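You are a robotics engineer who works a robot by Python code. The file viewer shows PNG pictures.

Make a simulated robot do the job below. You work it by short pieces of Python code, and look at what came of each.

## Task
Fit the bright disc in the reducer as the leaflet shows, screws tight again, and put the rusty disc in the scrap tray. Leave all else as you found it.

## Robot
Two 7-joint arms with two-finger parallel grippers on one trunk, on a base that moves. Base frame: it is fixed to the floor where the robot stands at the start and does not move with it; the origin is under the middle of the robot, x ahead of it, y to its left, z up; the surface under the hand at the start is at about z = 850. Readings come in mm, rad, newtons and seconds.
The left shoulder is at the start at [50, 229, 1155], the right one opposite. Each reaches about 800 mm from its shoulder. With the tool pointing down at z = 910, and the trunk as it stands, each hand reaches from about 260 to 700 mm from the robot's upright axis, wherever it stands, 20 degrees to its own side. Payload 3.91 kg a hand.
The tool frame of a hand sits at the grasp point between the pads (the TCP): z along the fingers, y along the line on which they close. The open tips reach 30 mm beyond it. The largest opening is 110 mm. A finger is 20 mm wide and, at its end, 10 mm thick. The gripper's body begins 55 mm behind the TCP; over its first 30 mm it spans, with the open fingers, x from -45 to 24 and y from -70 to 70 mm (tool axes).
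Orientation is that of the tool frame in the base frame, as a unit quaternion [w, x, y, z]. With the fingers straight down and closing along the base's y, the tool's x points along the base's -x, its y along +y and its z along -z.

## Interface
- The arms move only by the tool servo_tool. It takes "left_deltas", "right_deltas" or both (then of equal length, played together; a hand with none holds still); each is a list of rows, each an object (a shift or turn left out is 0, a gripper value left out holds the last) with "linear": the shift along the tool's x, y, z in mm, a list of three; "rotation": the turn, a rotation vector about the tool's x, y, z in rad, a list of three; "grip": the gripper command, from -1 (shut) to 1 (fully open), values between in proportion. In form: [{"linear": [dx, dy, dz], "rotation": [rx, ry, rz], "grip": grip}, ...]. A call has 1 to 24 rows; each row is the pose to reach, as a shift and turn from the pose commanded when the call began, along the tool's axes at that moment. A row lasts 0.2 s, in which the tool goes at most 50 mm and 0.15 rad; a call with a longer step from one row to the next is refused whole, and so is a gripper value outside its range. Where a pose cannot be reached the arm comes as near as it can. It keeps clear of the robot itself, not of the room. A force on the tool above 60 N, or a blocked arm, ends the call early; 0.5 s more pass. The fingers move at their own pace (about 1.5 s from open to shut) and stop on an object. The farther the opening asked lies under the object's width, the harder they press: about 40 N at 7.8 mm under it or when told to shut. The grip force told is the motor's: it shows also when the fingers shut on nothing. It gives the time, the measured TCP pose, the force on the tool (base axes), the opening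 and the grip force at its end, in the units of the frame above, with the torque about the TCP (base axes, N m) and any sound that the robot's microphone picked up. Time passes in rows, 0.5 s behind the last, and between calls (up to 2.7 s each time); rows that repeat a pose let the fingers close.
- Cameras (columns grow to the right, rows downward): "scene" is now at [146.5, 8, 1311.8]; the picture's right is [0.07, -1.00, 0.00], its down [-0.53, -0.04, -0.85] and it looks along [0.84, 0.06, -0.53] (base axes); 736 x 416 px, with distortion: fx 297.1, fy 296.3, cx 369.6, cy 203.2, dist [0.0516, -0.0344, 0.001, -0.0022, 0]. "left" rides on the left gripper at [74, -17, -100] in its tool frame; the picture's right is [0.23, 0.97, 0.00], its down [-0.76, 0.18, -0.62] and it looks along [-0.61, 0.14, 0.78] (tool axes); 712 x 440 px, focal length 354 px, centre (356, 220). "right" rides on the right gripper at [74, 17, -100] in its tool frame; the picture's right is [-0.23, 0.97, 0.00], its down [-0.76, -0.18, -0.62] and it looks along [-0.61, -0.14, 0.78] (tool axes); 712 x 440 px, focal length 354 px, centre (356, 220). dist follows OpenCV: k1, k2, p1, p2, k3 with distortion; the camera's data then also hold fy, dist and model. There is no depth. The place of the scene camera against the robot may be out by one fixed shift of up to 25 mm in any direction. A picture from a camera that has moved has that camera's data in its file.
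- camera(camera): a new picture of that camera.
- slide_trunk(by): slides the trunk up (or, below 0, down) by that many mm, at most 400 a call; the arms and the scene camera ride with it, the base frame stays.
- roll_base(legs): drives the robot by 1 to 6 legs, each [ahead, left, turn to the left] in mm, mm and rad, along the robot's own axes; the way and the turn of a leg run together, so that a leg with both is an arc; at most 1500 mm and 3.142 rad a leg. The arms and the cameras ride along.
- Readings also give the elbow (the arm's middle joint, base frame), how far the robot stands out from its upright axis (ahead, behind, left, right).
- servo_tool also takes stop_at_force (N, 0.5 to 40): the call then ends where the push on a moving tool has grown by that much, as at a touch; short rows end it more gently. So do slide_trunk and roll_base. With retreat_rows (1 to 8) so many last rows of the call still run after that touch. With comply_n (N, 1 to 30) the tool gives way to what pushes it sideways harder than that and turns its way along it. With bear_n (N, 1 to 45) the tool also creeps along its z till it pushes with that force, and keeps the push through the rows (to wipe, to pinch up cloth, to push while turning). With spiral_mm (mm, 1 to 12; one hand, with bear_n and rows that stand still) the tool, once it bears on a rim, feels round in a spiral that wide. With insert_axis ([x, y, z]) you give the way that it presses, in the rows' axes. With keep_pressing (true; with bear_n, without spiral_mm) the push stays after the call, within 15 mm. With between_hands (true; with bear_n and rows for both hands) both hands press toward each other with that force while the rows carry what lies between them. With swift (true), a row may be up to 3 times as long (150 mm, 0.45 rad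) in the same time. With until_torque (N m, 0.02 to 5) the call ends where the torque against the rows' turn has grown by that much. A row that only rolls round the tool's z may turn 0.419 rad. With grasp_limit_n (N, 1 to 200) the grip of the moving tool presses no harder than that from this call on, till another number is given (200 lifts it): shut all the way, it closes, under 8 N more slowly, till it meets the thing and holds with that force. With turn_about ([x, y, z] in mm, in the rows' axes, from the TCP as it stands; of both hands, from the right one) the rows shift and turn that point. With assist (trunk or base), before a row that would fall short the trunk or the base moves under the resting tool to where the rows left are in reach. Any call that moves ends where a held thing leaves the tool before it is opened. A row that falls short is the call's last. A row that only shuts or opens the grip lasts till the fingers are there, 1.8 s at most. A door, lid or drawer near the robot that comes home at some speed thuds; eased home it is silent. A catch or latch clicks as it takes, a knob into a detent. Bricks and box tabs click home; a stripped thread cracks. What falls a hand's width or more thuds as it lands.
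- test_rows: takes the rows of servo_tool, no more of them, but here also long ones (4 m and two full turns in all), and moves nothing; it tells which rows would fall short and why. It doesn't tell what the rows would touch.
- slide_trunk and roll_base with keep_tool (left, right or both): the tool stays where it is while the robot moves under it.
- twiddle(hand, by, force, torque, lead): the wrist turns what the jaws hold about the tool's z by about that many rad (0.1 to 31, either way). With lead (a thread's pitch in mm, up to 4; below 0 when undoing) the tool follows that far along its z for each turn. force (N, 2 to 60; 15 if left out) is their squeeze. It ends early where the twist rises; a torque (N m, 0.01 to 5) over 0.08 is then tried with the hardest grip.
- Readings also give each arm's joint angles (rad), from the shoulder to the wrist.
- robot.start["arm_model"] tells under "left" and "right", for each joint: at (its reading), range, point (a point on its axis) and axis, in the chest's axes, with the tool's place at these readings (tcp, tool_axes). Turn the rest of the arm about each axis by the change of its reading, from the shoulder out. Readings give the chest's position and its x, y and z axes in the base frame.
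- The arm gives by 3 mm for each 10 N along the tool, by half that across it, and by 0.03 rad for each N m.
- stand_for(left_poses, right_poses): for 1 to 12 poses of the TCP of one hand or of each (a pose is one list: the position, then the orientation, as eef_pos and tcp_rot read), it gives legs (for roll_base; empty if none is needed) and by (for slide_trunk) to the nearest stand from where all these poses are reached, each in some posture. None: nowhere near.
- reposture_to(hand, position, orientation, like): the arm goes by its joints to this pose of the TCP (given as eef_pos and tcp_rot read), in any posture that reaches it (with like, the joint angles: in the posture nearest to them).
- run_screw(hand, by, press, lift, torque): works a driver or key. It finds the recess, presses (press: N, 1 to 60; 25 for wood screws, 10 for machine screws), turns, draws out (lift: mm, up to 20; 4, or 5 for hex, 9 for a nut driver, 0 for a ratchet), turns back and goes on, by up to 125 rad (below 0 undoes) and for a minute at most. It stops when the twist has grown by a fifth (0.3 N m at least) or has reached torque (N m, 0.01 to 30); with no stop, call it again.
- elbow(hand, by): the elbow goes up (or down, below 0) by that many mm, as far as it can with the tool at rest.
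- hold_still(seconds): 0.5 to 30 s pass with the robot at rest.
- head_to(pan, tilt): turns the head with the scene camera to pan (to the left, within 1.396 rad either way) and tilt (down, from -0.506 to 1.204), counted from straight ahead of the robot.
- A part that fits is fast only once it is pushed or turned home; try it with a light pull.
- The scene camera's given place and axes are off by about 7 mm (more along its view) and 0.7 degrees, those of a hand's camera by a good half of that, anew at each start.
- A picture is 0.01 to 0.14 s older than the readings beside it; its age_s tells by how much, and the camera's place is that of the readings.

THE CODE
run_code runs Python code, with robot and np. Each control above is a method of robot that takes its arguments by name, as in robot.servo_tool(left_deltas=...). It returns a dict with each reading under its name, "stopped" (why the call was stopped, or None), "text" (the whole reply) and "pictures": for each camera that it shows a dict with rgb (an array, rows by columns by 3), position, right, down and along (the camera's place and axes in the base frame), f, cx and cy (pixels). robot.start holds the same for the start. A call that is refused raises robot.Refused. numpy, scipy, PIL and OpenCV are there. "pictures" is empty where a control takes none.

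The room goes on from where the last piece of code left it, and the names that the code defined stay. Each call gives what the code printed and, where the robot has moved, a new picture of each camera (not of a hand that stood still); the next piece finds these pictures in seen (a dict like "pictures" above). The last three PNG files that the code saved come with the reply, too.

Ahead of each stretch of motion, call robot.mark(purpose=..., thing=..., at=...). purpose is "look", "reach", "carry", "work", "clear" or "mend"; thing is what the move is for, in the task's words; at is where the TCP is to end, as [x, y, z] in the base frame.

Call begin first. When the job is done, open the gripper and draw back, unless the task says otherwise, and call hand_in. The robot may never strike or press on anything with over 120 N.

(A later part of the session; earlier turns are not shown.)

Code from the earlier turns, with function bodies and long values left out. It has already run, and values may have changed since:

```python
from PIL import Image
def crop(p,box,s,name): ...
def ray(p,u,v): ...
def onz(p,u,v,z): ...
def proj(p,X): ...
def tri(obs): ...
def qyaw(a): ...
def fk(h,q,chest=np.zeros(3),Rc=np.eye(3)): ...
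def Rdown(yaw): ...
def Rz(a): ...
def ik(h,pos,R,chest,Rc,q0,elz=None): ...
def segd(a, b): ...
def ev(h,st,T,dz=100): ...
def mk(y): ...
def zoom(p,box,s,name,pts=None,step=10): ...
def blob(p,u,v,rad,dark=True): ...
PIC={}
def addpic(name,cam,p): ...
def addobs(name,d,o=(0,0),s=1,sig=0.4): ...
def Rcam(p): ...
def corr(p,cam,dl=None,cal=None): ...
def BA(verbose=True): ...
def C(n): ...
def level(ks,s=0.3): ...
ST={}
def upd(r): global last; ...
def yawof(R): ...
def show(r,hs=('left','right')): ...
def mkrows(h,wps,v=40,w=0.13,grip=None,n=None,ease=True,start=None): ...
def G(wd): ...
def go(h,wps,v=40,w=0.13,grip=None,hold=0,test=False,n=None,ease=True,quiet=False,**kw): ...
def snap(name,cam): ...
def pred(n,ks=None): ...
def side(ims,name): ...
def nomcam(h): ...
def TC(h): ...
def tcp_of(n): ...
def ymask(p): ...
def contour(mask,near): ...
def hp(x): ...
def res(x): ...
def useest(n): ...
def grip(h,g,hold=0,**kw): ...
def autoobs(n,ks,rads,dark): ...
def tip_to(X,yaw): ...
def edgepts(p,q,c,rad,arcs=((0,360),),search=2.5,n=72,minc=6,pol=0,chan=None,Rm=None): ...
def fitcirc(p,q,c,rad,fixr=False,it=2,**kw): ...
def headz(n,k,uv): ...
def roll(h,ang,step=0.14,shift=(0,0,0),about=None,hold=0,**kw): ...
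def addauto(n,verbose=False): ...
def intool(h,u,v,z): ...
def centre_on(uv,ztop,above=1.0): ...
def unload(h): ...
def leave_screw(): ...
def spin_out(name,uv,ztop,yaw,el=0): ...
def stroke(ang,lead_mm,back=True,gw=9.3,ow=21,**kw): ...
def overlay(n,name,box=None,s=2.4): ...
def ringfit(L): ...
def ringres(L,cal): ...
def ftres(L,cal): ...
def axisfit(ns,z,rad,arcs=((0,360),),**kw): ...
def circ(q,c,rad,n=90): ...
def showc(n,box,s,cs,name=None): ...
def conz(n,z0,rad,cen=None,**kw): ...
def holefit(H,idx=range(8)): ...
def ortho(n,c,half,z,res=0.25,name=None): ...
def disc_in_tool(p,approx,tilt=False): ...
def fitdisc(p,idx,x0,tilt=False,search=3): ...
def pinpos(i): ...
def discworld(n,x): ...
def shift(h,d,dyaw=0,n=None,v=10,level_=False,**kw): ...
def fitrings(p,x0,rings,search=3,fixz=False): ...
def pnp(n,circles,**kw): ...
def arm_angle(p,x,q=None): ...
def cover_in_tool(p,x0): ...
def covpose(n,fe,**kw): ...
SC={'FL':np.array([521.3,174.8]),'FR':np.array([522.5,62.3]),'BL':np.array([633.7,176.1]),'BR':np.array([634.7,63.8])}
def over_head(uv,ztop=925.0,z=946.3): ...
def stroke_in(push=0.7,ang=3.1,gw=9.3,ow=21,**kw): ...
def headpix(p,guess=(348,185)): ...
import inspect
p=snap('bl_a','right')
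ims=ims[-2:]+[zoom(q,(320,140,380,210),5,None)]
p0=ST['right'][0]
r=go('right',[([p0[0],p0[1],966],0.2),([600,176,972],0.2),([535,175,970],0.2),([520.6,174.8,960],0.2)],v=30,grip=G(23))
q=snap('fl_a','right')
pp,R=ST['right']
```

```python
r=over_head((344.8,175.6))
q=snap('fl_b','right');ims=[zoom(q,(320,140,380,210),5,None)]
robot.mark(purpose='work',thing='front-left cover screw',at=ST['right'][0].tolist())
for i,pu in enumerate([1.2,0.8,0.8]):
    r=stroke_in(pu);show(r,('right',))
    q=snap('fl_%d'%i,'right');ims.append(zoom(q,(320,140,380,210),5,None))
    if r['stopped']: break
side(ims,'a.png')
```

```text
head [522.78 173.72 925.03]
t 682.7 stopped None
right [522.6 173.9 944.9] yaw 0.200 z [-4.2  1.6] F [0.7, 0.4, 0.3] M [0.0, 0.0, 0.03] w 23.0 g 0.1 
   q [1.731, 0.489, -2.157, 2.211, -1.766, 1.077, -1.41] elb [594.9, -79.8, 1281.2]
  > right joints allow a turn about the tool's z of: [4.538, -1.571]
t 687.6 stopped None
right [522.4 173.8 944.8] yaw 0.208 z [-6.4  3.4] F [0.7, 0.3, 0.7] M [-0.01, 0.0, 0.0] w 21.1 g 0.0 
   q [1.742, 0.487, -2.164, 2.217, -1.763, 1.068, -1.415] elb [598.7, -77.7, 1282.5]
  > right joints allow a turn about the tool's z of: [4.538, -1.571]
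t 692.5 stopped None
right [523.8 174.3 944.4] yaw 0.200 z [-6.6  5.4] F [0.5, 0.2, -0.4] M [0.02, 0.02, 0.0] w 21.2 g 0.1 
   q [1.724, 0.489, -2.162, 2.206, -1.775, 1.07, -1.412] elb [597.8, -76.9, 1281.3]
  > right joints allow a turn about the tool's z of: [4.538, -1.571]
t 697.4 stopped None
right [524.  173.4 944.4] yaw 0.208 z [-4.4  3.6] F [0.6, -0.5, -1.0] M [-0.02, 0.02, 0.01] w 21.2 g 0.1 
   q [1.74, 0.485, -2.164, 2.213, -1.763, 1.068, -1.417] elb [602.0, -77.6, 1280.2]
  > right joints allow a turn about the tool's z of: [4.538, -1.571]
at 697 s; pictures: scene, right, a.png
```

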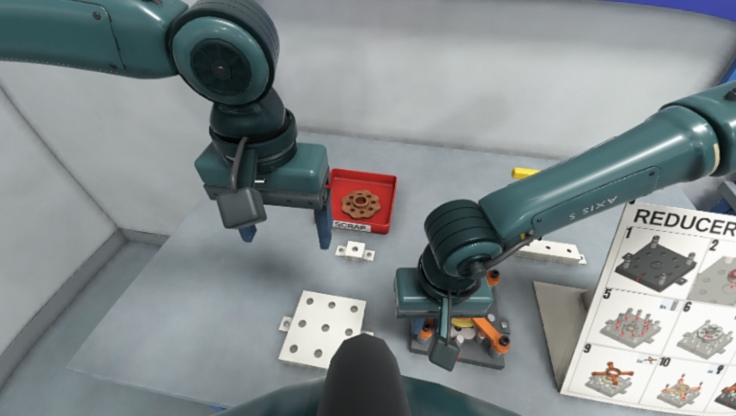

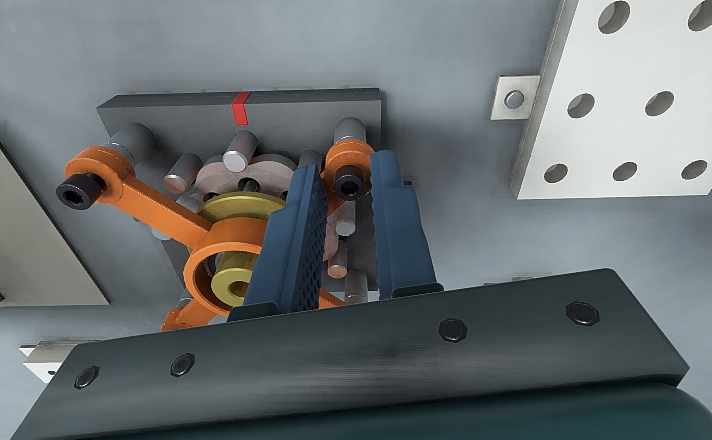

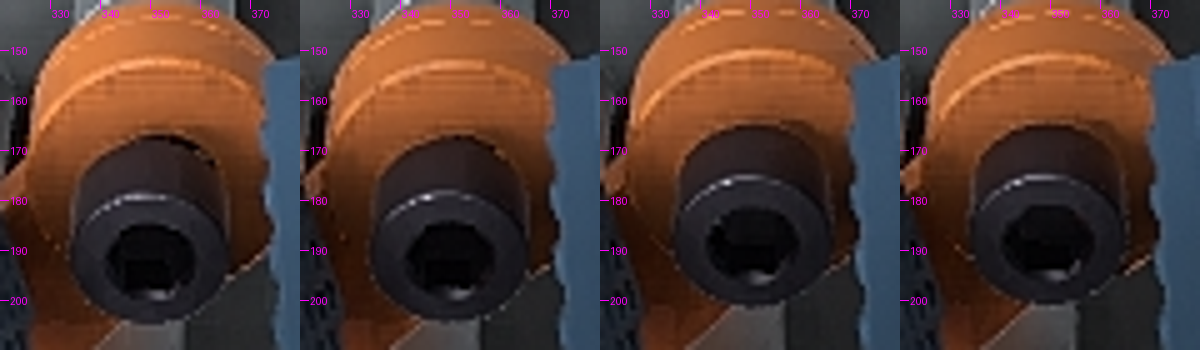

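```python
def stroke2(push=0.8,off=(0,0,0),ang=3.1,gw=9.3,ow=21,**kw):
    N=8;o=ST['right'][1].T@np.array(off,float);L0=o.round(3).tolist();L=(o+[0,0,push]).round(3).tolist()
    rows=[]
    if np.linalg.norm(o)>0.05: rows+=[{'linear':L0,'grip':G(ow)}]
    rows+=[{'linear':L0,'grip':G(gw)},{'linear':L,'grip':G(gw)}]
    rows+=[{'linear':L,'rotation':[0,0,ang*(i+1)/N],'grip':G(gw)} for i in range(N)]+[{'linear':L,'rotation':[0,0,ang],'grip':G(gw)}]
    rows+=[{'linear':L,'rotation':[0,0,ang],'grip':G(ow)}]
    rows+=[{'linear':L,'rotation':[0,0,ang*(N-1-i)/N],'grip':G(ow)} for i in range(N)]+[{'linear':L0,'grip':G(ow)}]
    return upd(robot.servo_tool(right_deltas=rows,**kw))
pp,R=ST['right'];X=pp+R@intool('right',349.7,187.3,pp[2]-923.2);print(X,pp)
ims=ims[-1:]
for i in range(5):
    off=(X[0]-pp[0],X[1]-pp[1],1.3) if i==0 else (0,0,0)
    r=stroke2(0.8,off,**({'until_torque':0.1} if i==4 else {}));show(r,('right',))
    q=snap('fl2_%d'%i,'right');ims.append(zoom(q,(320,140,380,210),4,None))
    if r['stopped']: break
side(ims[1:],'a.png')
```

```text
[522.71 174.06 923.21] [524.  173.4 944.4]
t 702.7 stopped None
right [522.2 174.2 946.6] yaw 0.204 z [-2.4  3.8] F [0.5, -0.7, 0.3] M [0.01, 0.02, 0.0] w 21.2 g 0.2 
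   q [1.728, 0.482, -2.161, 2.211, -1.775, 1.072, -1.403] elb [598.1, -76.2, 1283.2]
  > right joints allow a turn about the tool's z of: [4.538, -1.571]
t 707.8 stopped None
right [522.1 173.9 946.2] yaw 0.204 z [-2.4  3.8] F [0.3, 0.4, 0.5] M [-0.01, 0.0, 0.02] w 21.2 g 0.0 
   q [1.728, 0.482, -2.162, 2.211, -1.775, 1.072, -1.403] elb [598.1, -76.2, 1283.2]
  > right joints allow a turn about the tool's z of: [4.538, -1.571]
t 712.7 stopped None
right [521.1 173.8 946.6] yaw 0.202 z [-0.4  4. ] F [-0.3, 0.3, -0.2] M [-0.02, -0.01, -0.02] w 21.2 g 0.1 
   q [1.74, 0.48, -2.164, 2.217, -1.768, 1.068, -1.401] elb [598.1, -76.2, 1283.2]
  > right joints allow a turn about the tool's z of: [4.538, -1.571]
t 717.6 stopped None
right [521.3 174.3 946.7] yaw 0.202 z [-4.6  5.6] F [-0.6, 0.5, -0.2] M [0.04, 0.0, 0.0] w 21.2 g 0.0 
   q [1.74, 0.483, -2.164, 2.215, -1.765, 1.065, -1.405] elb [595.9, -76.7, 1281.8]
  > right joints allow a turn about the tool's z of: [4.538, -1.571]
t 722.6 stopped None
right [519.8 173.8 947.1] yaw 0.204 z [-0.4  4. ] F [-0.1, -0.8, 0.1] M [-0.02, -0.02, -0.02] w 21.2 g 0.1 
   q [1.728, 0.482, -2.162, 2.213, -1.778, 1.072, -1.403] elb [601.2, -77.2, 1283.1]
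  > right joints allow a turn about the tool's z of: [4.538, -1.571]
at 723 s; pictures: scene, a.png
```

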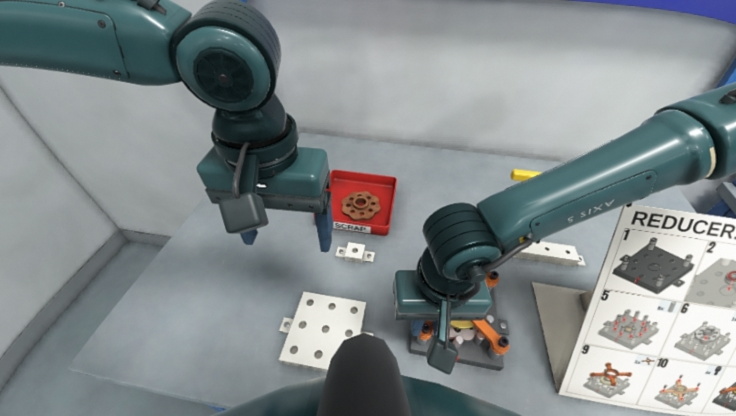

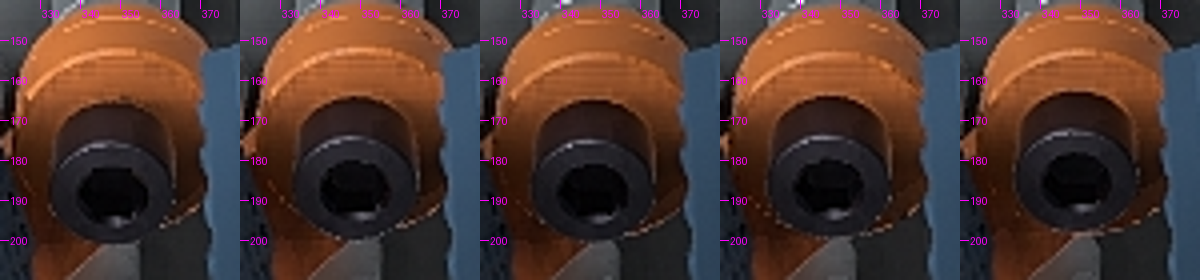

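```python
robot.mark(purpose='reach',thing='front-right cover screw',at=[522.5,62.3,946.3])
p0=ST['right'][0]
wp=[([p0[0],p0[1],965],0.2),([518,140,972],0.2),([519,78,970],0.2),([522.0,62.3,960],0.2)]
t=go('right',wp,v=30,test=True)
```

```text
6 every row is in reach
at 723 s; pictures: scene
```

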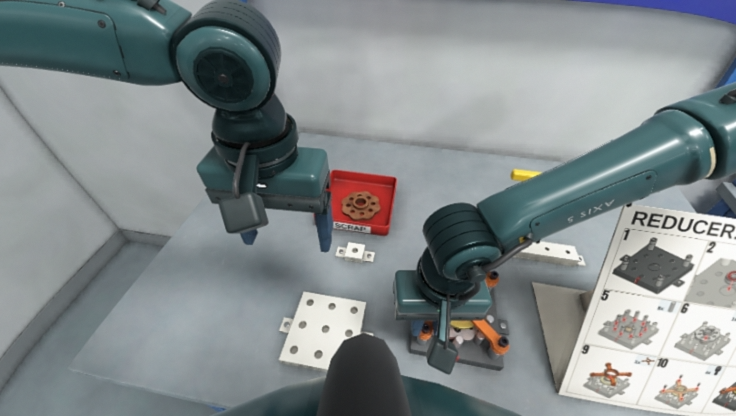

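```python
r=go('right',wp,v=30,grip=G(23))
q=snap('fr_a','right');zoom(q,(300,100,400,200),8,'a.png')
```

```text
t 724.3 stopped None
right [522.6  63.3 958. ] yaw 0.194 z [-2.4  3.8] F [-0.1, -0.2, 0.4] M [0.02, 0.03, -0.01] w 23.2 g 0.1 
   q [1.737, 0.984, -2.185, 2.412, -1.874, 1.185, -1.679] elb [530.8, -214.8, 1266.4]
  > right joints allow a turn about the tool's z of: [4.712, -1.396]
at 724 s; pictures: scene, right, a.png
```

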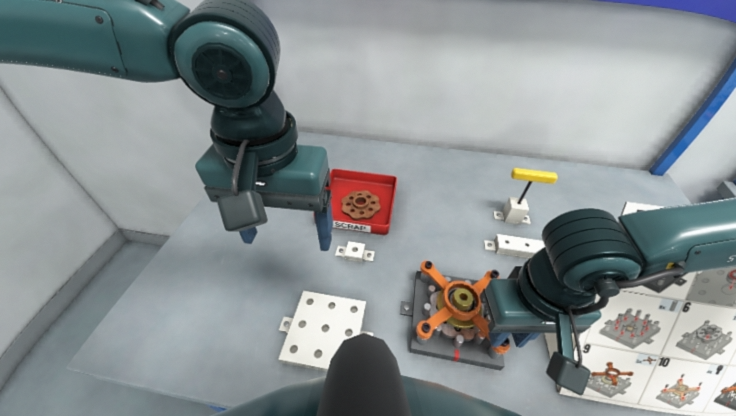

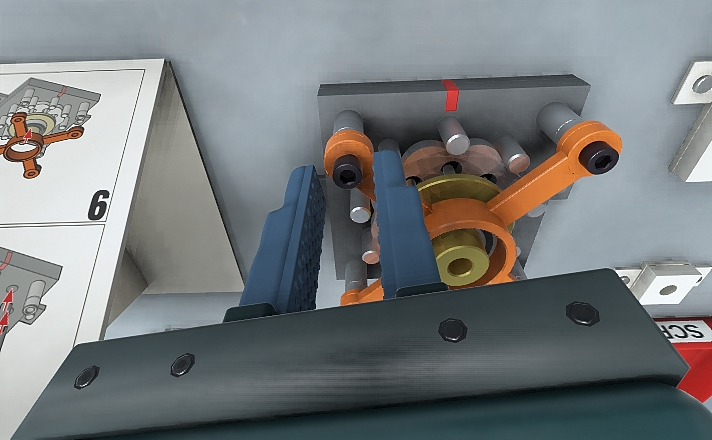

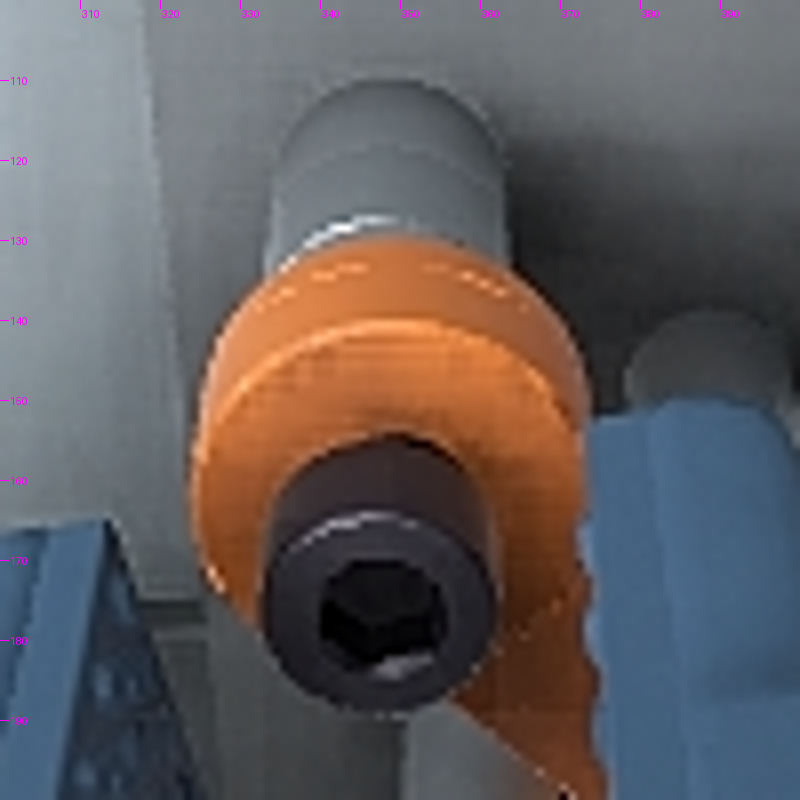

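```python
r=over_head((347.6,176.4))
q=snap('fr_b','right');ims=[zoom(q,(320,140,380,210),5,None)]
robot.mark(purpose='work',thing='front-right cover screw',at=ST['right'][0].tolist())
for i,pu in enumerate([1.2,0.8,0.8]):
    r=stroke2(pu);show(r,('right',))
    q=snap('fr_%d'%i,'right');ims.append(zoom(q,(320,140,380,210),5,None))
    if r['stopped'] or r['right_elbow'][2]<1215: break
side(ims,'a.png')
```

```text
head [523.36  62.9  925.  ]
t 725.2 stopped None
right [524.2  62.  947.9] yaw 0.194 z [ 0.4 -4. ] F [-0.4, -0.2, -0.4] M [0.0, -0.01, 0.0] w 23.2 g 0.1 
   q [1.709, 0.97, -2.197, 2.393, -1.909, 1.176, -1.669] elb [531.4, -212.7, 1261.9]
  > right joints allow a turn about the tool's z of: [4.712, -1.396]
t 730.2 stopped None
right [523.8  61.9 948.2] yaw 0.202 z [-3.8 -2.4] F [-0.3, -0.7, -0.1] M [0.05, -0.03, 0.01] w 21.3 g 0.0 
   q [1.684, 0.976, -2.183, 2.388, -1.916, 1.18, -1.679] elb [531.5, -212.7, 1258.2]
  > right joints allow a turn about the tool's z of: [4.712, -1.396]
t 735.1 stopped None
right [524.3  61.8 948.1] yaw 0.204 z [ 2.2 -1.8] F [-1.2, -0.3, 0.7] M [0.02, 0.01, 0.0] w 21.0 g 0.0 
   q [1.705, 0.974, -2.194, 2.395, -1.911, 1.176, -1.677] elb [531.5, -212.7, 1258.2]
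  > right joints allow a turn about the tool's z of: [4.712, -1.396]
t 740.2 stopped None
right [524.4  62.3 947.9] yaw 0.200 z [-1.4 -6.2] F [-0.5, -0.3, 0.0] M [0.02, 0.0, -0.02] w 20.9 g 0.0 
   q [1.686, 0.972, -2.185, 2.388, -1.92, 1.18, -1.677] elb [533.5, -210.7, 1259.1]
  > right joints allow a turn about the tool's z of: [4.712, -1.396]
at 740 s; pictures: scene, right, a.png
```

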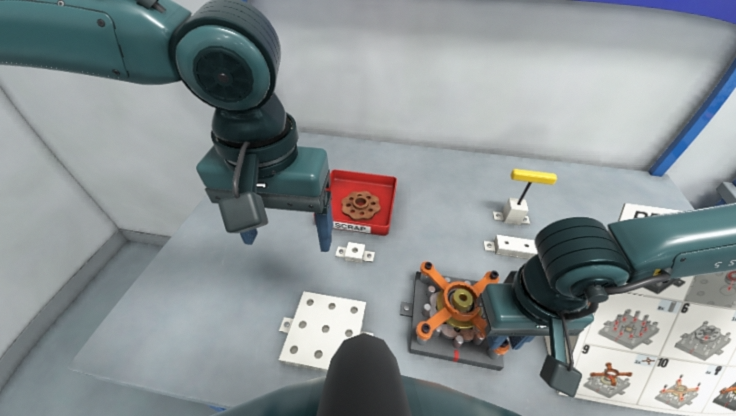

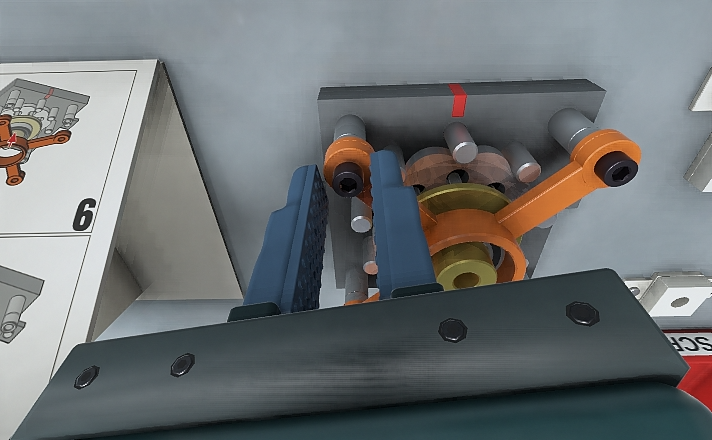

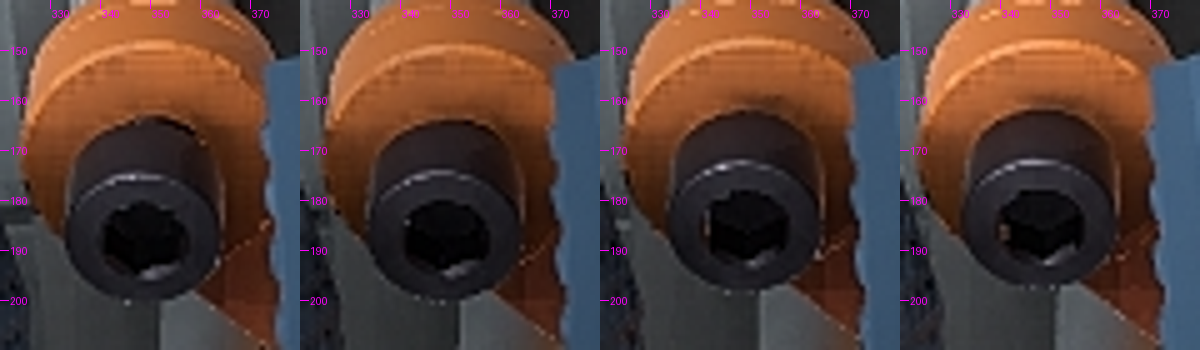

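```python
pp,R=ST['right'];X=pp+R@intool('right',348.2,184.3,pp[2]-923.2);print(X,pp)
ims=[]
for i in range(5):
    off=(X[0]-pp[0],X[1]-pp[1],-1.3) if i==0 else (0,0,0)
    r=stroke2(0.8,off,**({'until_torque':0.1} if i==4 else {}));show(r,('right',))
    q=snap('fr2_%d'%i,'right');ims.append(zoom(q,(320,140,380,210),4,None))
    if r['stopped'] or r['right_elbow'][2]<1215: break
side(ims,'a.png')
```

```text
[523.96  62.06 923.2 ] [524.4  62.3 947.9]
t 745.2 stopped None
right [524.4  62.7 946.4] yaw 0.200 z [ 2.2 -1.8] F [0.6, 0.4, -0.5] M [-0.01, 0.03, 0.0] w 21.1 g 0.1 
   q [1.667, 0.981, -2.171, 2.388, -1.932, 1.183, -1.677] elb [532.8, -213.9, 1256.5]
  > right joints allow a turn about the tool's z of: [4.712, -1.396]
t 750.1 stopped None
right [524.3  62.4 946.3] yaw 0.202 z [-5.6 -4.6] F [0.7, 0.5, 0.6] M [0.02, -0.01, -0.01] w 21.1 g 0.2 
   q [1.686, 0.972, -2.187, 2.386, -1.916, 1.178, -1.681] elb [532.1, -209.4, 1257.6]
  > right joints allow a turn about the tool's z of: [4.712, -1.396]
t 755.0 stopped None
right [524.1  62.5 946.6] yaw 0.200 z [ 0.6 -6. ] F [1.2, 0.1, -0.5] M [-0.01, 0.01, -0.01] w 20.8 g 0.1 
   q [1.691, 0.97, -2.187, 2.389, -1.916, 1.18, -1.674] elb [532.1, -209.4, 1257.6]
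  > right joints allow a turn about the tool's z of: [4.712, -1.396]
t 760.0 stopped None
right [524.7  62.7 946.5] yaw 0.200 z [ 0.4 -4. ] F [0.0, 0.2, -0.5] M [0.01, 0.0, -0.02] w 20.8 g 0.0 
   q [1.665, 0.979, -2.164, 2.388, -1.927, 1.192, -1.677] elb [533.3, -210.8, 1255.1]
  > right joints allow a turn about the tool's z of: [4.712, -1.396]
t 764.9 stopped None
right [522.5  61.5 946.1] yaw 0.204 z [-3.6 -4.4] F [0.7, -1.4, -0.1] M [-0.03, 0.02, 0.01] w 20.8 g 0.2 
   q [1.672, 0.976, -2.182, 2.384, -1.93, 1.176, -1.677] elb [533.8, -211.4, 1259.9]
  > right joints allow a turn about the tool's z of: [4.712, -1.396]
at 765 s; pictures: scene, a.png
```

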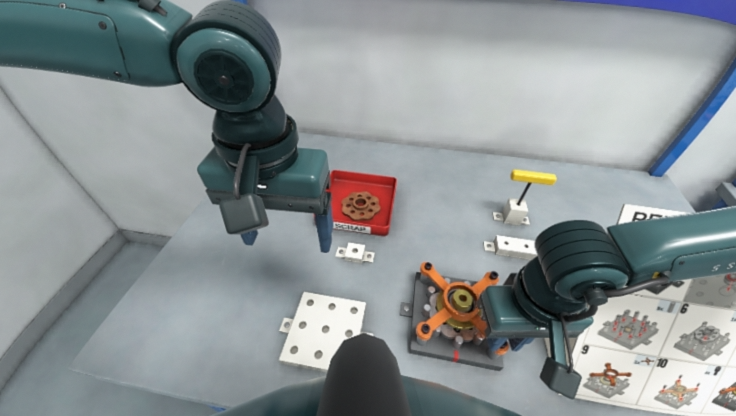

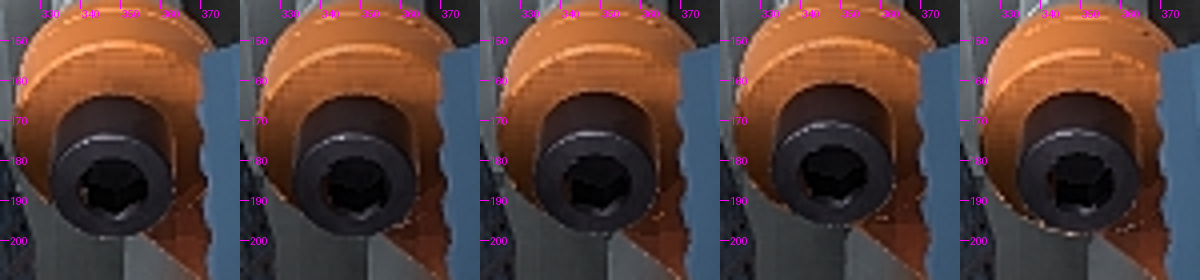

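```python
robot.mark(purpose='reach',thing='back-right cover screw',at=[634.7,63.8,946.3])
p0=ST['right'][0]
wp=[([p0[0],p0[1],965],0.2),([555,62,972],0.2),([619,63,970],0.2),([634.2,63.8,960],0.2)]
t=go('right',wp,v=30,test=True)
if 'every row is in reach' in t:
    r=go('right',wp,v=30,grip=G(23))
    q=snap('br_a','right');zoom(q,(300,100,400,200),8,'a.png')
```

```text
6 every row is in reach
t 766.5 stopped None
right [636.6  64.7 962. ] yaw 0.194 z [ 0.2 -2. ] F [-0.2, -0.4, 0.4] M [0.03, 0.01, 0.03] w 22.8 g 0.1 
   q [1.747, 0.904, -2.114, 2.018, -1.646, 1.164, -2.035] elb [543.0, -195.8, 1272.3]
  > right joints allow a turn about the tool's z of: [5.061, -0.873]
at 766 s; pictures: scene, right, a.png
```

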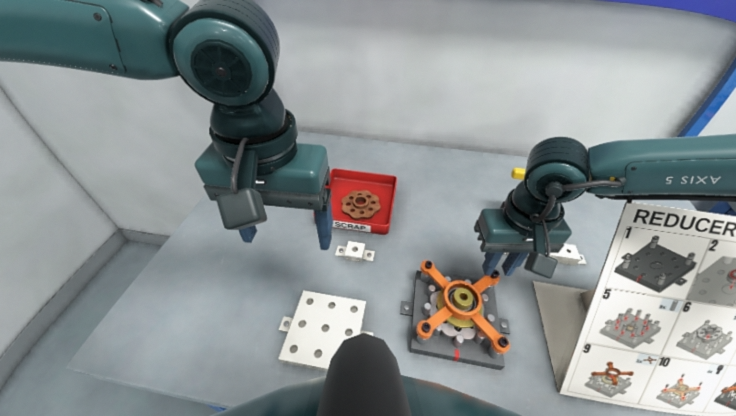

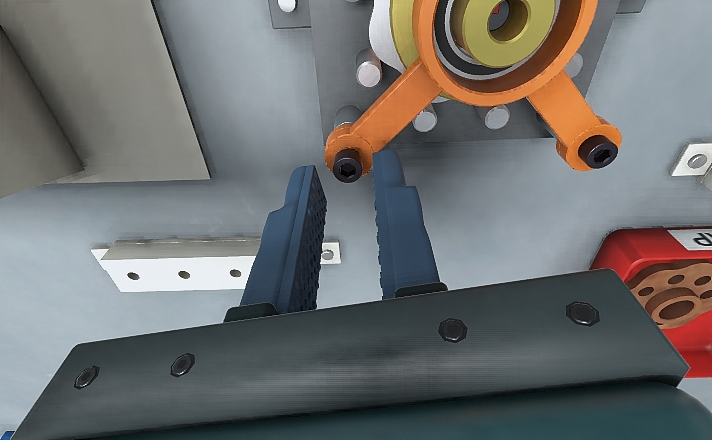

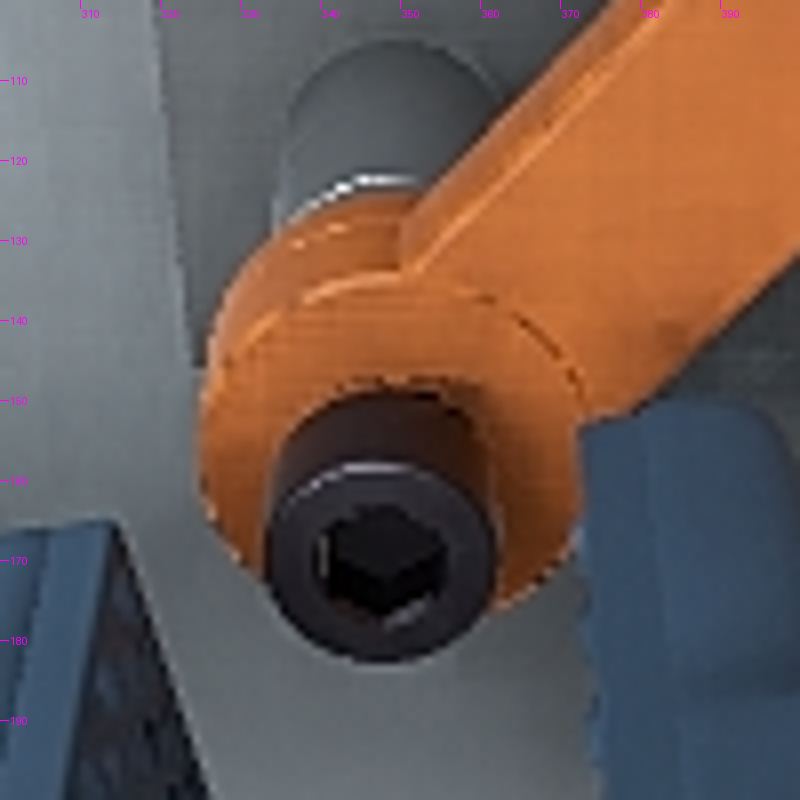

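```python
r=over_head((347.7,170.2))
q=snap('br_b','right');ims=[zoom(q,(320,140,380,210),5,None)]
robot.mark(purpose='work',thing='back-right cover screw',at=ST['right'][0].tolist())
for i,pu in enumerate([1.2,0.8,0.8]):
    r=stroke2(pu);show(r,('right',))
    q=snap('br_%d'%i,'right');ims.append(zoom(q,(320,140,380,210),5,None))
    if r['stopped'] or r['right_elbow'][2]<1225: break
side(ims,'a.png')
```

```text
head [636.69  64.12 925.  ]
t 767.5 stopped None
right [637.4  63.6 945.6] yaw 0.202 z [-3.8 -2.4] F [-0.7, 0.6, -1.5] M [0.03, 0.01, 0.0] w 22.8 g 0.2 
   q [1.71, 0.894, -2.124, 2.0, -1.679, 1.134, -2.039] elb [544.9, -192.3, 1262.4]
  > right joints allow a turn about the tool's z of: [5.061, -0.873]
t 772.4 stopped None
right [635.6  63.2 944.1] yaw 0.202 z [3.6 4.4] F [0.6, 0.0, 0.3] M [-0.02, -0.02, 0.04] w 21.0 g 0.1 
   q [1.691, 0.901, -2.114, 2.002, -1.696, 1.129, -2.033] elb [544.0, -191.0, 1264.1]
  > right joints allow a turn about the tool's z of: [5.061, -0.873]
t 777.4 stopped None
right [635.6  63.1 944.6] yaw 0.208 z [-0.4  4. ] F [-0.1, 0.8, 0.4] M [-0.04, 0.03, -0.02] w 21.1 g 0.1 
   q [1.688, 0.904, -2.105, 2.004, -1.695, 1.136, -2.04] elb [548.4, -193.6, 1262.3]
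  > right joints allow a turn about the tool's z of: [5.061, -0.873]
t 782.4 stopped None
right [635.7  62.9 944.3] yaw 0.208 z [1.6 4.2] F [0.6, 0.6, 0.4] M [0.0, 0.01, -0.01] w 21.1 g 0.1 
   q [1.689, 0.908, -2.103, 2.005, -1.695, 1.138, -2.04] elb [548.3, -196.3, 1265.8]
  > right joints allow a turn about the tool's z of: [5.061, -0.873]
at 782 s; pictures: scene, right, a.png
```

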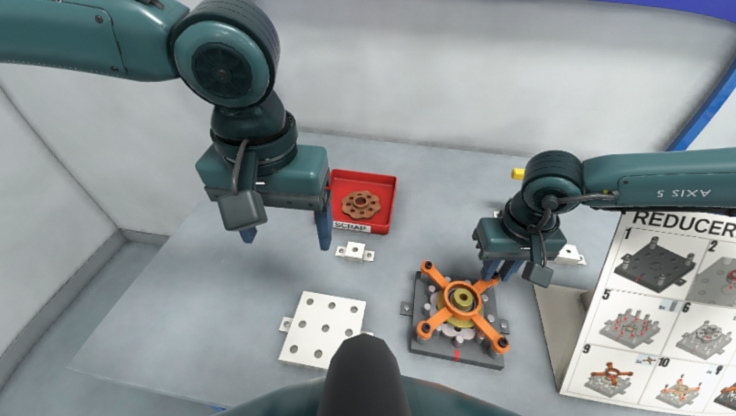

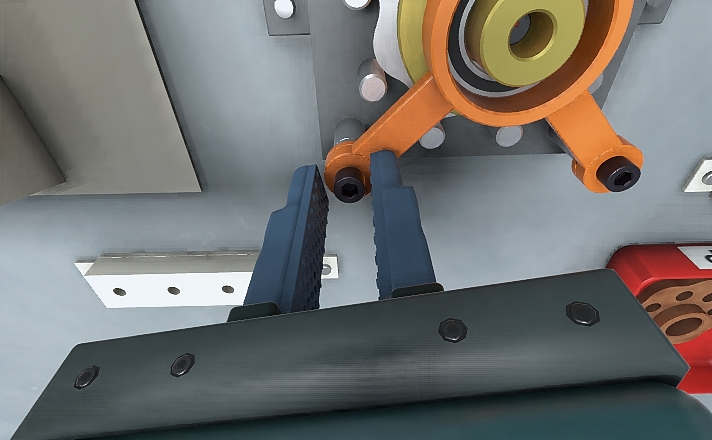

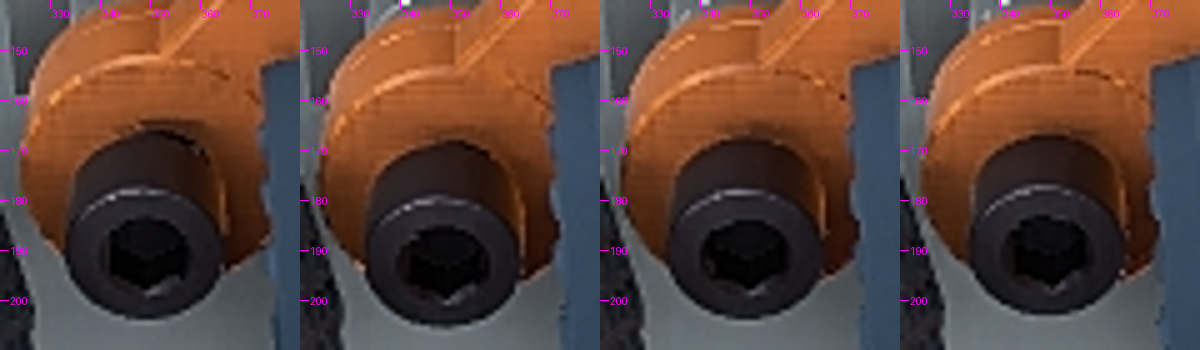

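```python
pp,R=ST['right'];X=pp+R@intool('right',349.3,189.7,pp[2]-923.2);print(X,pp)
ims=[]
for i in range(5):
    off=(X[0]-pp[0],X[1]-pp[1],1.4) if i==0 else (0,0,0)
    r=stroke2(0.8,off,**({'until_torque':0.1} if i==4 else {}));show(r,('right',))
    q=snap('br2_%d'%i,'right');ims.append(zoom(q,(320,140,380,210),4,None))
    if r['stopped'] or r['right_elbow'][2]<1225: break
side(ims,'a.png')
```

```text
[635.64  63.39 923.2 ] [635.7  62.9 944.3]
t 787.6 stopped None
right [636.4  65.3 945.3] yaw 0.202 z [1.4 6.2] F [0.4, 0.7, 0.6] M [-0.02, 0.01, -0.03] w 21.1 g 0.0 
   q [1.693, 0.899, -2.115, 2.0, -1.693, 1.127, -2.035] elb [546.1, -196.6, 1264.9]
  > right joints allow a turn about the tool's z of: [5.061, -0.873]
t 792.7 stopped None
right [636.   65.  945.7] yaw 0.202 z [2.  0.2] F [0.2, 1.1, -0.1] M [0.04, 0.0, -0.02] w 21.1 g 0.1 
   q [1.677, 0.906, -2.096, 2.004, -1.702, 1.141, -2.035] elb [544.7, -198.6, 1264.6]
  > right joints allow a turn about the tool's z of: [5.061, -0.873]
t 798.1 stopped None
right [635.6  64.1 946.9] yaw 0.206 z [-2.  -0.2] F [0.6, 0.4, -0.3] M [-0.02, 0.02, -0.01] w 20.8 g 0.0 
   q [1.71, 0.897, -2.122, 2.005, -1.679, 1.133, -2.039] elb [547.3, -194.1, 1266.3]
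  > right joints allow a turn about the tool's z of: [5.061, -0.873]
t 803.0 stopped None
right [635.7  63.6 946.6] yaw 0.208 z [-0.4  4. ] F [0.7, -0.2, -0.2] M [-0.01, -0.02, 0.01] w 20.7 g 0.1 
   q [1.7, 0.899, -2.122, 2.002, -1.688, 1.126, -2.04] elb [547.3, -194.1, 1266.3]
  > right joints allow a turn about the tool's z of: [5.061, -0.873]
t 807.9 stopped None
right [636.   64.  946.9] yaw 0.210 z [-0.2  2. ] F [1.3, 0.2, -0.5] M [0.02, 0.0, -0.01] w 20.7 g 0.1 
   q [1.693, 0.901, -2.11, 2.002, -1.691, 1.134, -2.042] elb [546.0, -193.9, 1266.5]
  > right joints allow a turn about the tool's z of: [5.061, -0.873]
at 808 s; pictures: scene, a.png
```

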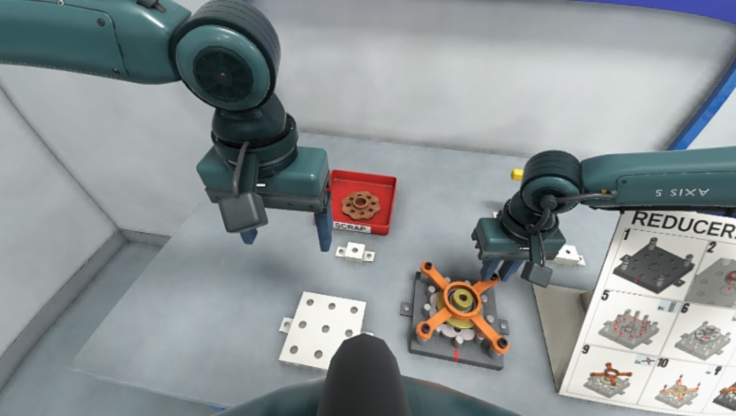

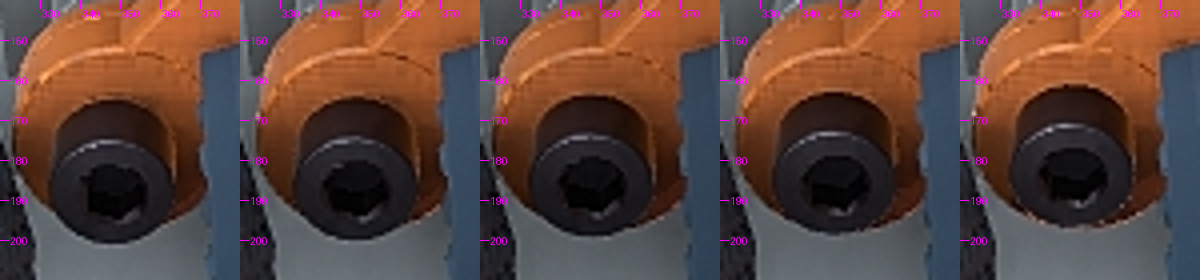

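```python
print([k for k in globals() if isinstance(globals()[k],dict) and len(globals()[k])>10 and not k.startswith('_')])
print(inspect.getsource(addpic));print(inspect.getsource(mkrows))
p0=ST['right'][0]
wp=[([p0[0],p0[1],975],0.2),([680,70,1040],-0.35),([790,20,1048],-1.25),([850.1,-17.6,1035],-np.pi/2)]
t=go('right',wp,v=40,test=True)
```

```text
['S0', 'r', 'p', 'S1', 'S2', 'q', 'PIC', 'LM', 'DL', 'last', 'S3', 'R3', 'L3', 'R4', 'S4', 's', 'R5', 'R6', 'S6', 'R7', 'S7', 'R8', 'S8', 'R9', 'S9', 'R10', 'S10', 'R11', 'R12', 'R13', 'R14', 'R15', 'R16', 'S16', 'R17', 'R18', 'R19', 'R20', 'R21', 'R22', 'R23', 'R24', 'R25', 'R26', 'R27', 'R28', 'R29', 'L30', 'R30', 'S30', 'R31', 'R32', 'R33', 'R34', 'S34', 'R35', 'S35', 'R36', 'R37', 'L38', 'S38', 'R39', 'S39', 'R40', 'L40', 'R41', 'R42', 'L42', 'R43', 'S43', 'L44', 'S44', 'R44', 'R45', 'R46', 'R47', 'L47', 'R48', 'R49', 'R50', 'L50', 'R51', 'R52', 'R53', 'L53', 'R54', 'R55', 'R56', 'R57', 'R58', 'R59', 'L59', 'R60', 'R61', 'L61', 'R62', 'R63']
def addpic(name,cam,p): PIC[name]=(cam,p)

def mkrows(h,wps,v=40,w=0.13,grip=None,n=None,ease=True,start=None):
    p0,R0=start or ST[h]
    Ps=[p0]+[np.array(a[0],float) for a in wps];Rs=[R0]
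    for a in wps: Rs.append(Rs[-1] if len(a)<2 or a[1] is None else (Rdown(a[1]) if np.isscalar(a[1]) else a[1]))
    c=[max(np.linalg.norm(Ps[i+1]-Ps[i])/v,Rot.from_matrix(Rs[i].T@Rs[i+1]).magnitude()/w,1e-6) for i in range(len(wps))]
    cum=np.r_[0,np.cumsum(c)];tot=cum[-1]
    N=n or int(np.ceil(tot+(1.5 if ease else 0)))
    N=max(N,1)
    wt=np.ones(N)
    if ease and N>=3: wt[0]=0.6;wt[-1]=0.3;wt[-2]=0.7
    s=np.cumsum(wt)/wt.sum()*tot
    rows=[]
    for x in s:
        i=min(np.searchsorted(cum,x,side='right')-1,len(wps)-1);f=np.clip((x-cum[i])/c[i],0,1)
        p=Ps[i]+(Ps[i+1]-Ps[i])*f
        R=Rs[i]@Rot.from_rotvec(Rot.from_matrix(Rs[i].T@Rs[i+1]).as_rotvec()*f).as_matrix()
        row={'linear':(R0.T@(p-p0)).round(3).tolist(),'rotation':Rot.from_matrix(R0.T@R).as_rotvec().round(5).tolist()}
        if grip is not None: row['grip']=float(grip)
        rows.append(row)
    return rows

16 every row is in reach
at 808 s; pictures: scene
```

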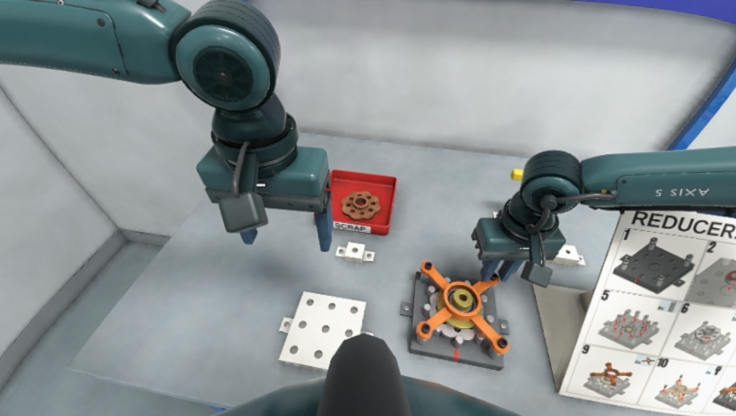

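```python
print(list(PIC.keys()))
for nm,k in (('a.png','S0'),('b.png','S1'),('c.png','S2')):
    im=Image.fromarray(globals()[k]['rgb']);im.resize((1472,832),Image.LANCZOS).save(nm)
```

```text
['S0', 'S1', 'S2', 'R0', 'R2', 'L0', 'L2', 'S3', 'R3', 'L3', 'R4', 'S4', 'R5', 'R6', 'S6', 'R7', 'S7', 'R8', 'S8', 'R9', 'S9', 'R10', 'S10', 'R11', 'R12', 'R13', 'R14', 'R15', 'R16', 'S16', 'R17', 'R18', 'R19', 'R20', 'R21', 'R22', 'R23', 'R24', 'R25', 'R26', 'R27', 'R28', 'R29', 'L30', 'R30', 'S30', 'R31', 'R32', 'R33', 'R34', 'S34', 'R35', 'S35', 'R36', 'R37', 'L38', 'S38', 'R39', 'S39', 'R40', 'L40', 'R41', 'R42', 'L42', 'R43', 'S43', 'L44', 'S44', 'R44', 'R45', 'R46', 'R47', 'L47', 'R48', 'R49', 'R50', 'L50', 'R51', 'R52', 'R53', 'L53', 'R54', 'R55', 'R56', 'R57', 'R58', 'R59', 'L59', 'R60', 'R61', 'L61', 'R62', 'R63', 'tmp', 'bl_a', 'bl_0', 'bl_1', 'bl_2', 'bl_3', 'bl_4', 'fl_a', 'fl_b', 'fl_0', 'fl_1', 'fl_2', 'fl2_0', 'fl2_1', 'fl2_2', 'fl2_3', 'fl2_4', 'fr_a', 'fr_b', 'fr_0', 'fr_1', 'fr_2', 'fr2_0', 'fr2_1', 'fr2_2', 'fr2_3', 'fr2_4', 'br_a', 'br_b', 'br_0', 'br_1', 'br_2', 'br2_0', 'br2_1', 'br2_2', 'br2_3', 'br2_4']
at 808 s; pictures: a.png, b.png, c.png
```

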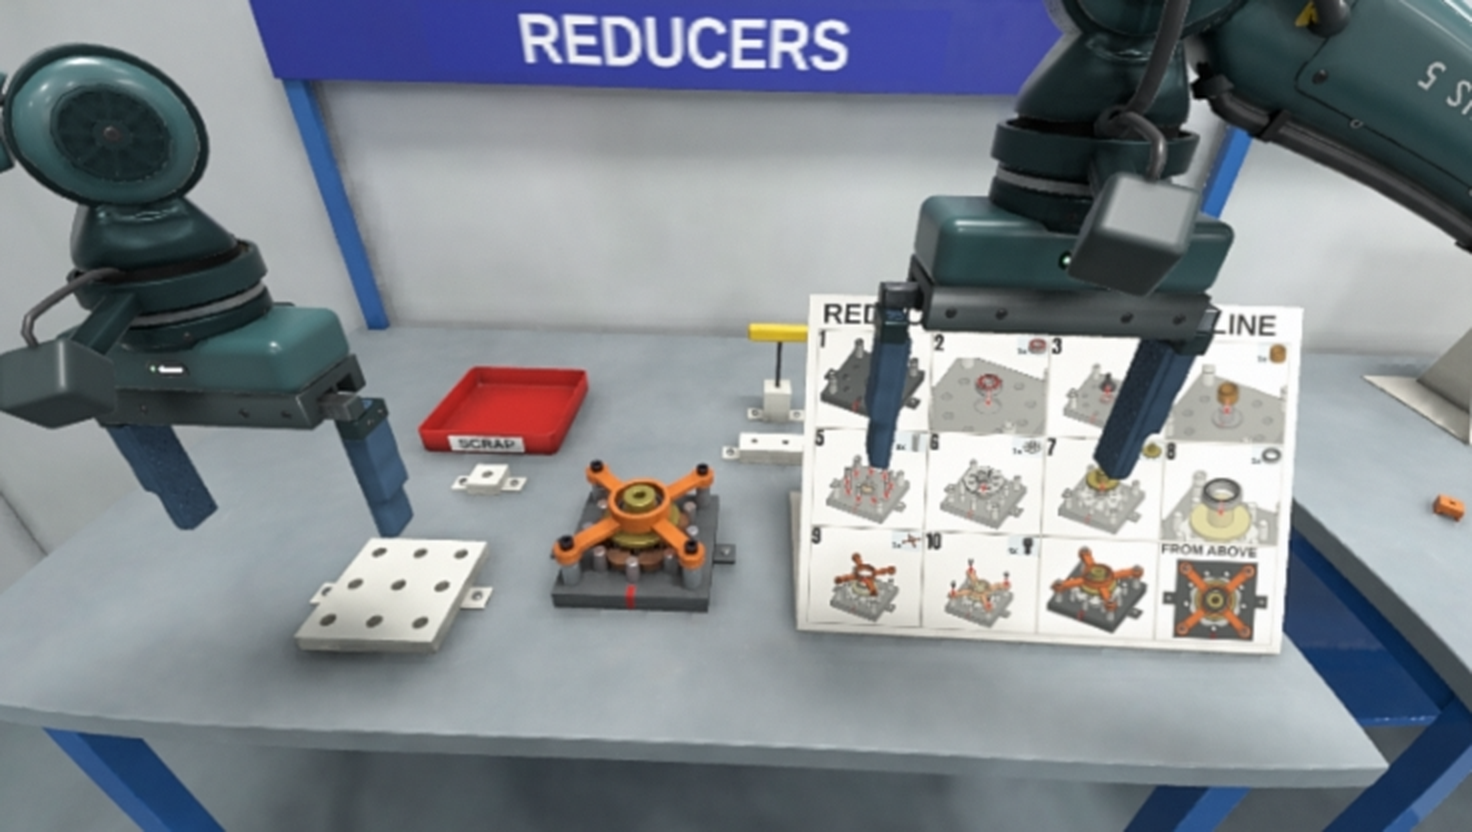

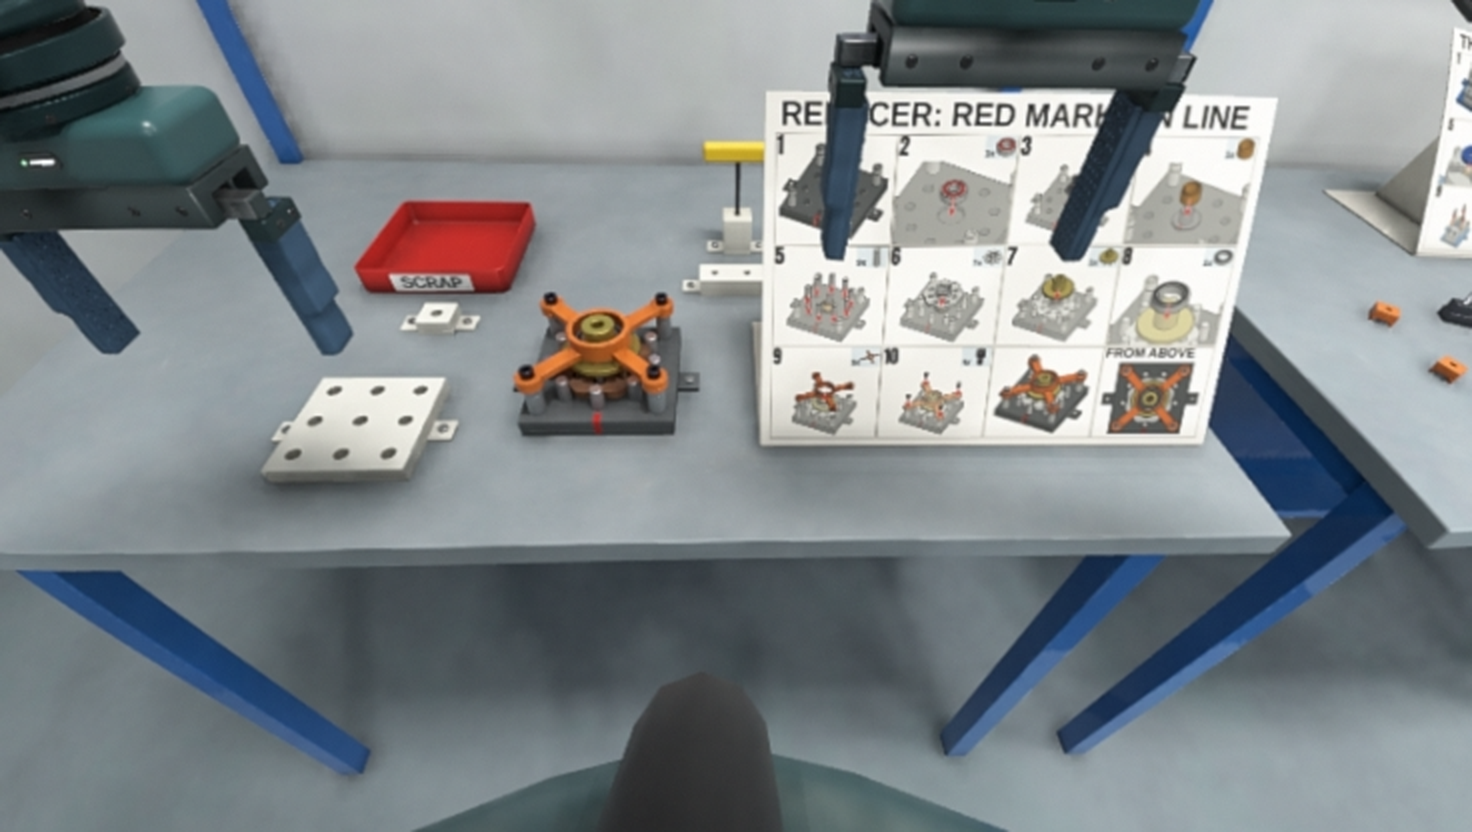

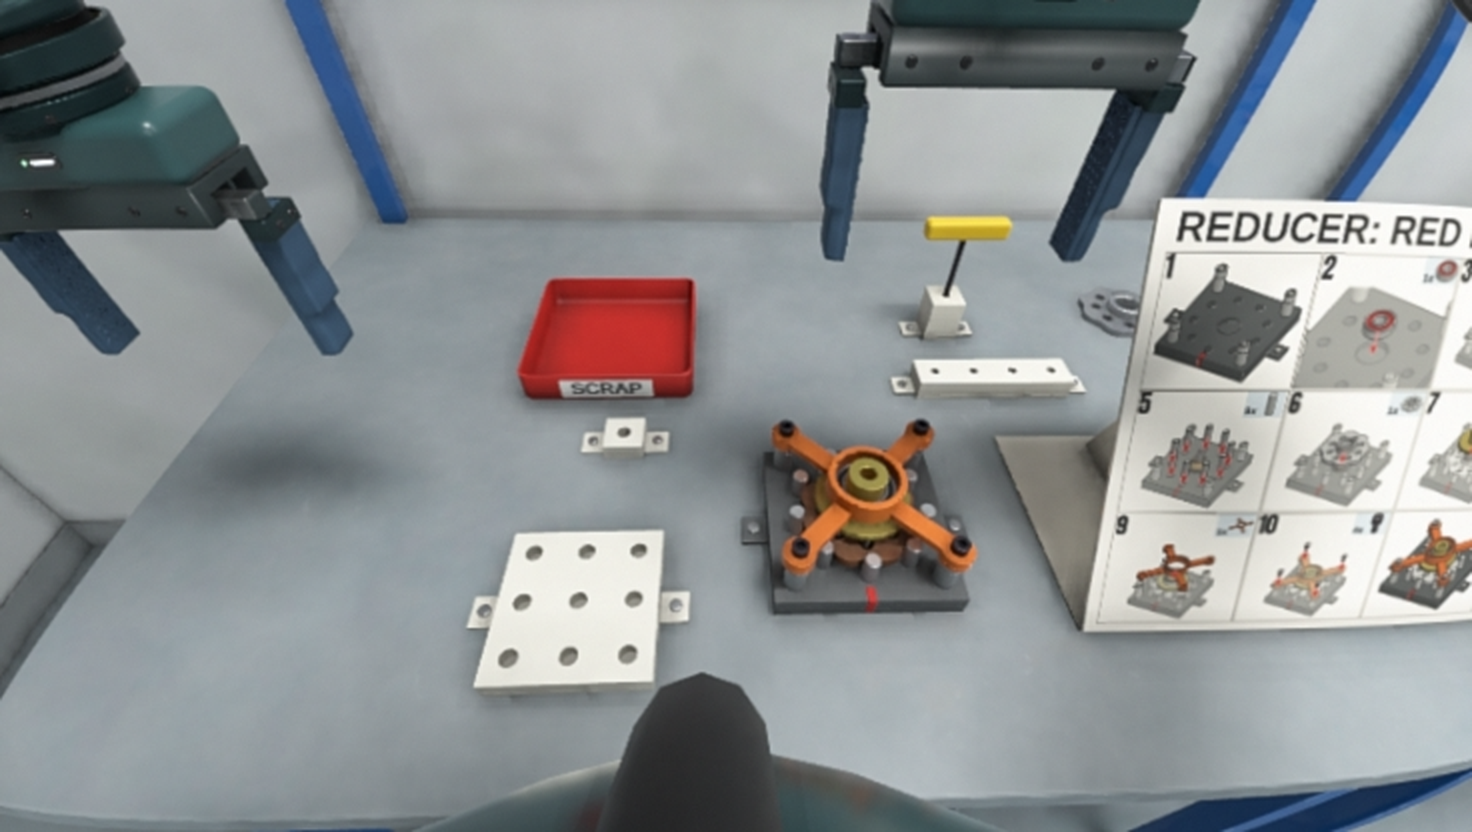

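```python
robot.mark(purpose='reach',thing='hex key',at=[850.1,-17.6,988])
rows=mkrows('right',wp,40,0.13,None)
for i,row in enumerate(rows): row['grip']=G(21) if i<1 else G(40)
r=upd(robot.servo_tool(right_deltas=rows));show(r,('right',))
q=snap('key_a','right')
pp,R=ST['right']
pts=np.array([[850,-17.6,899],[850,-17.6,986.5],[850,-57.6,986.5],[850,22.4,986.5]])
uv=proj(TC('right'),(pts-pp)@R);print(uv)
zoom(q,(220,40,480,300),3.5,'a.png',pts=uv)
```

```text
t 811.6 stopped None
right [ 849.3  -20.2 1034.3] yaw -1.576 z [ 1.4 -1.4] F [-0.9, -1.1, 0.3] M [-0.02, -0.02, 0.02] w 39.7 g 0.0 
   q [1.731, 0.695, -1.995, 1.023, -1.293, 1.367, -1.087] elb [581.6, -135.0, 1281.3]
  > right joints allow a turn about the tool's z of: [4.189, -1.92]
[[350.55  89.57]
 [349.1  152.94]
 [366.89 218.78]
 [325.14  64.19]]
at 812 s; pictures: scene, right, a.png
```

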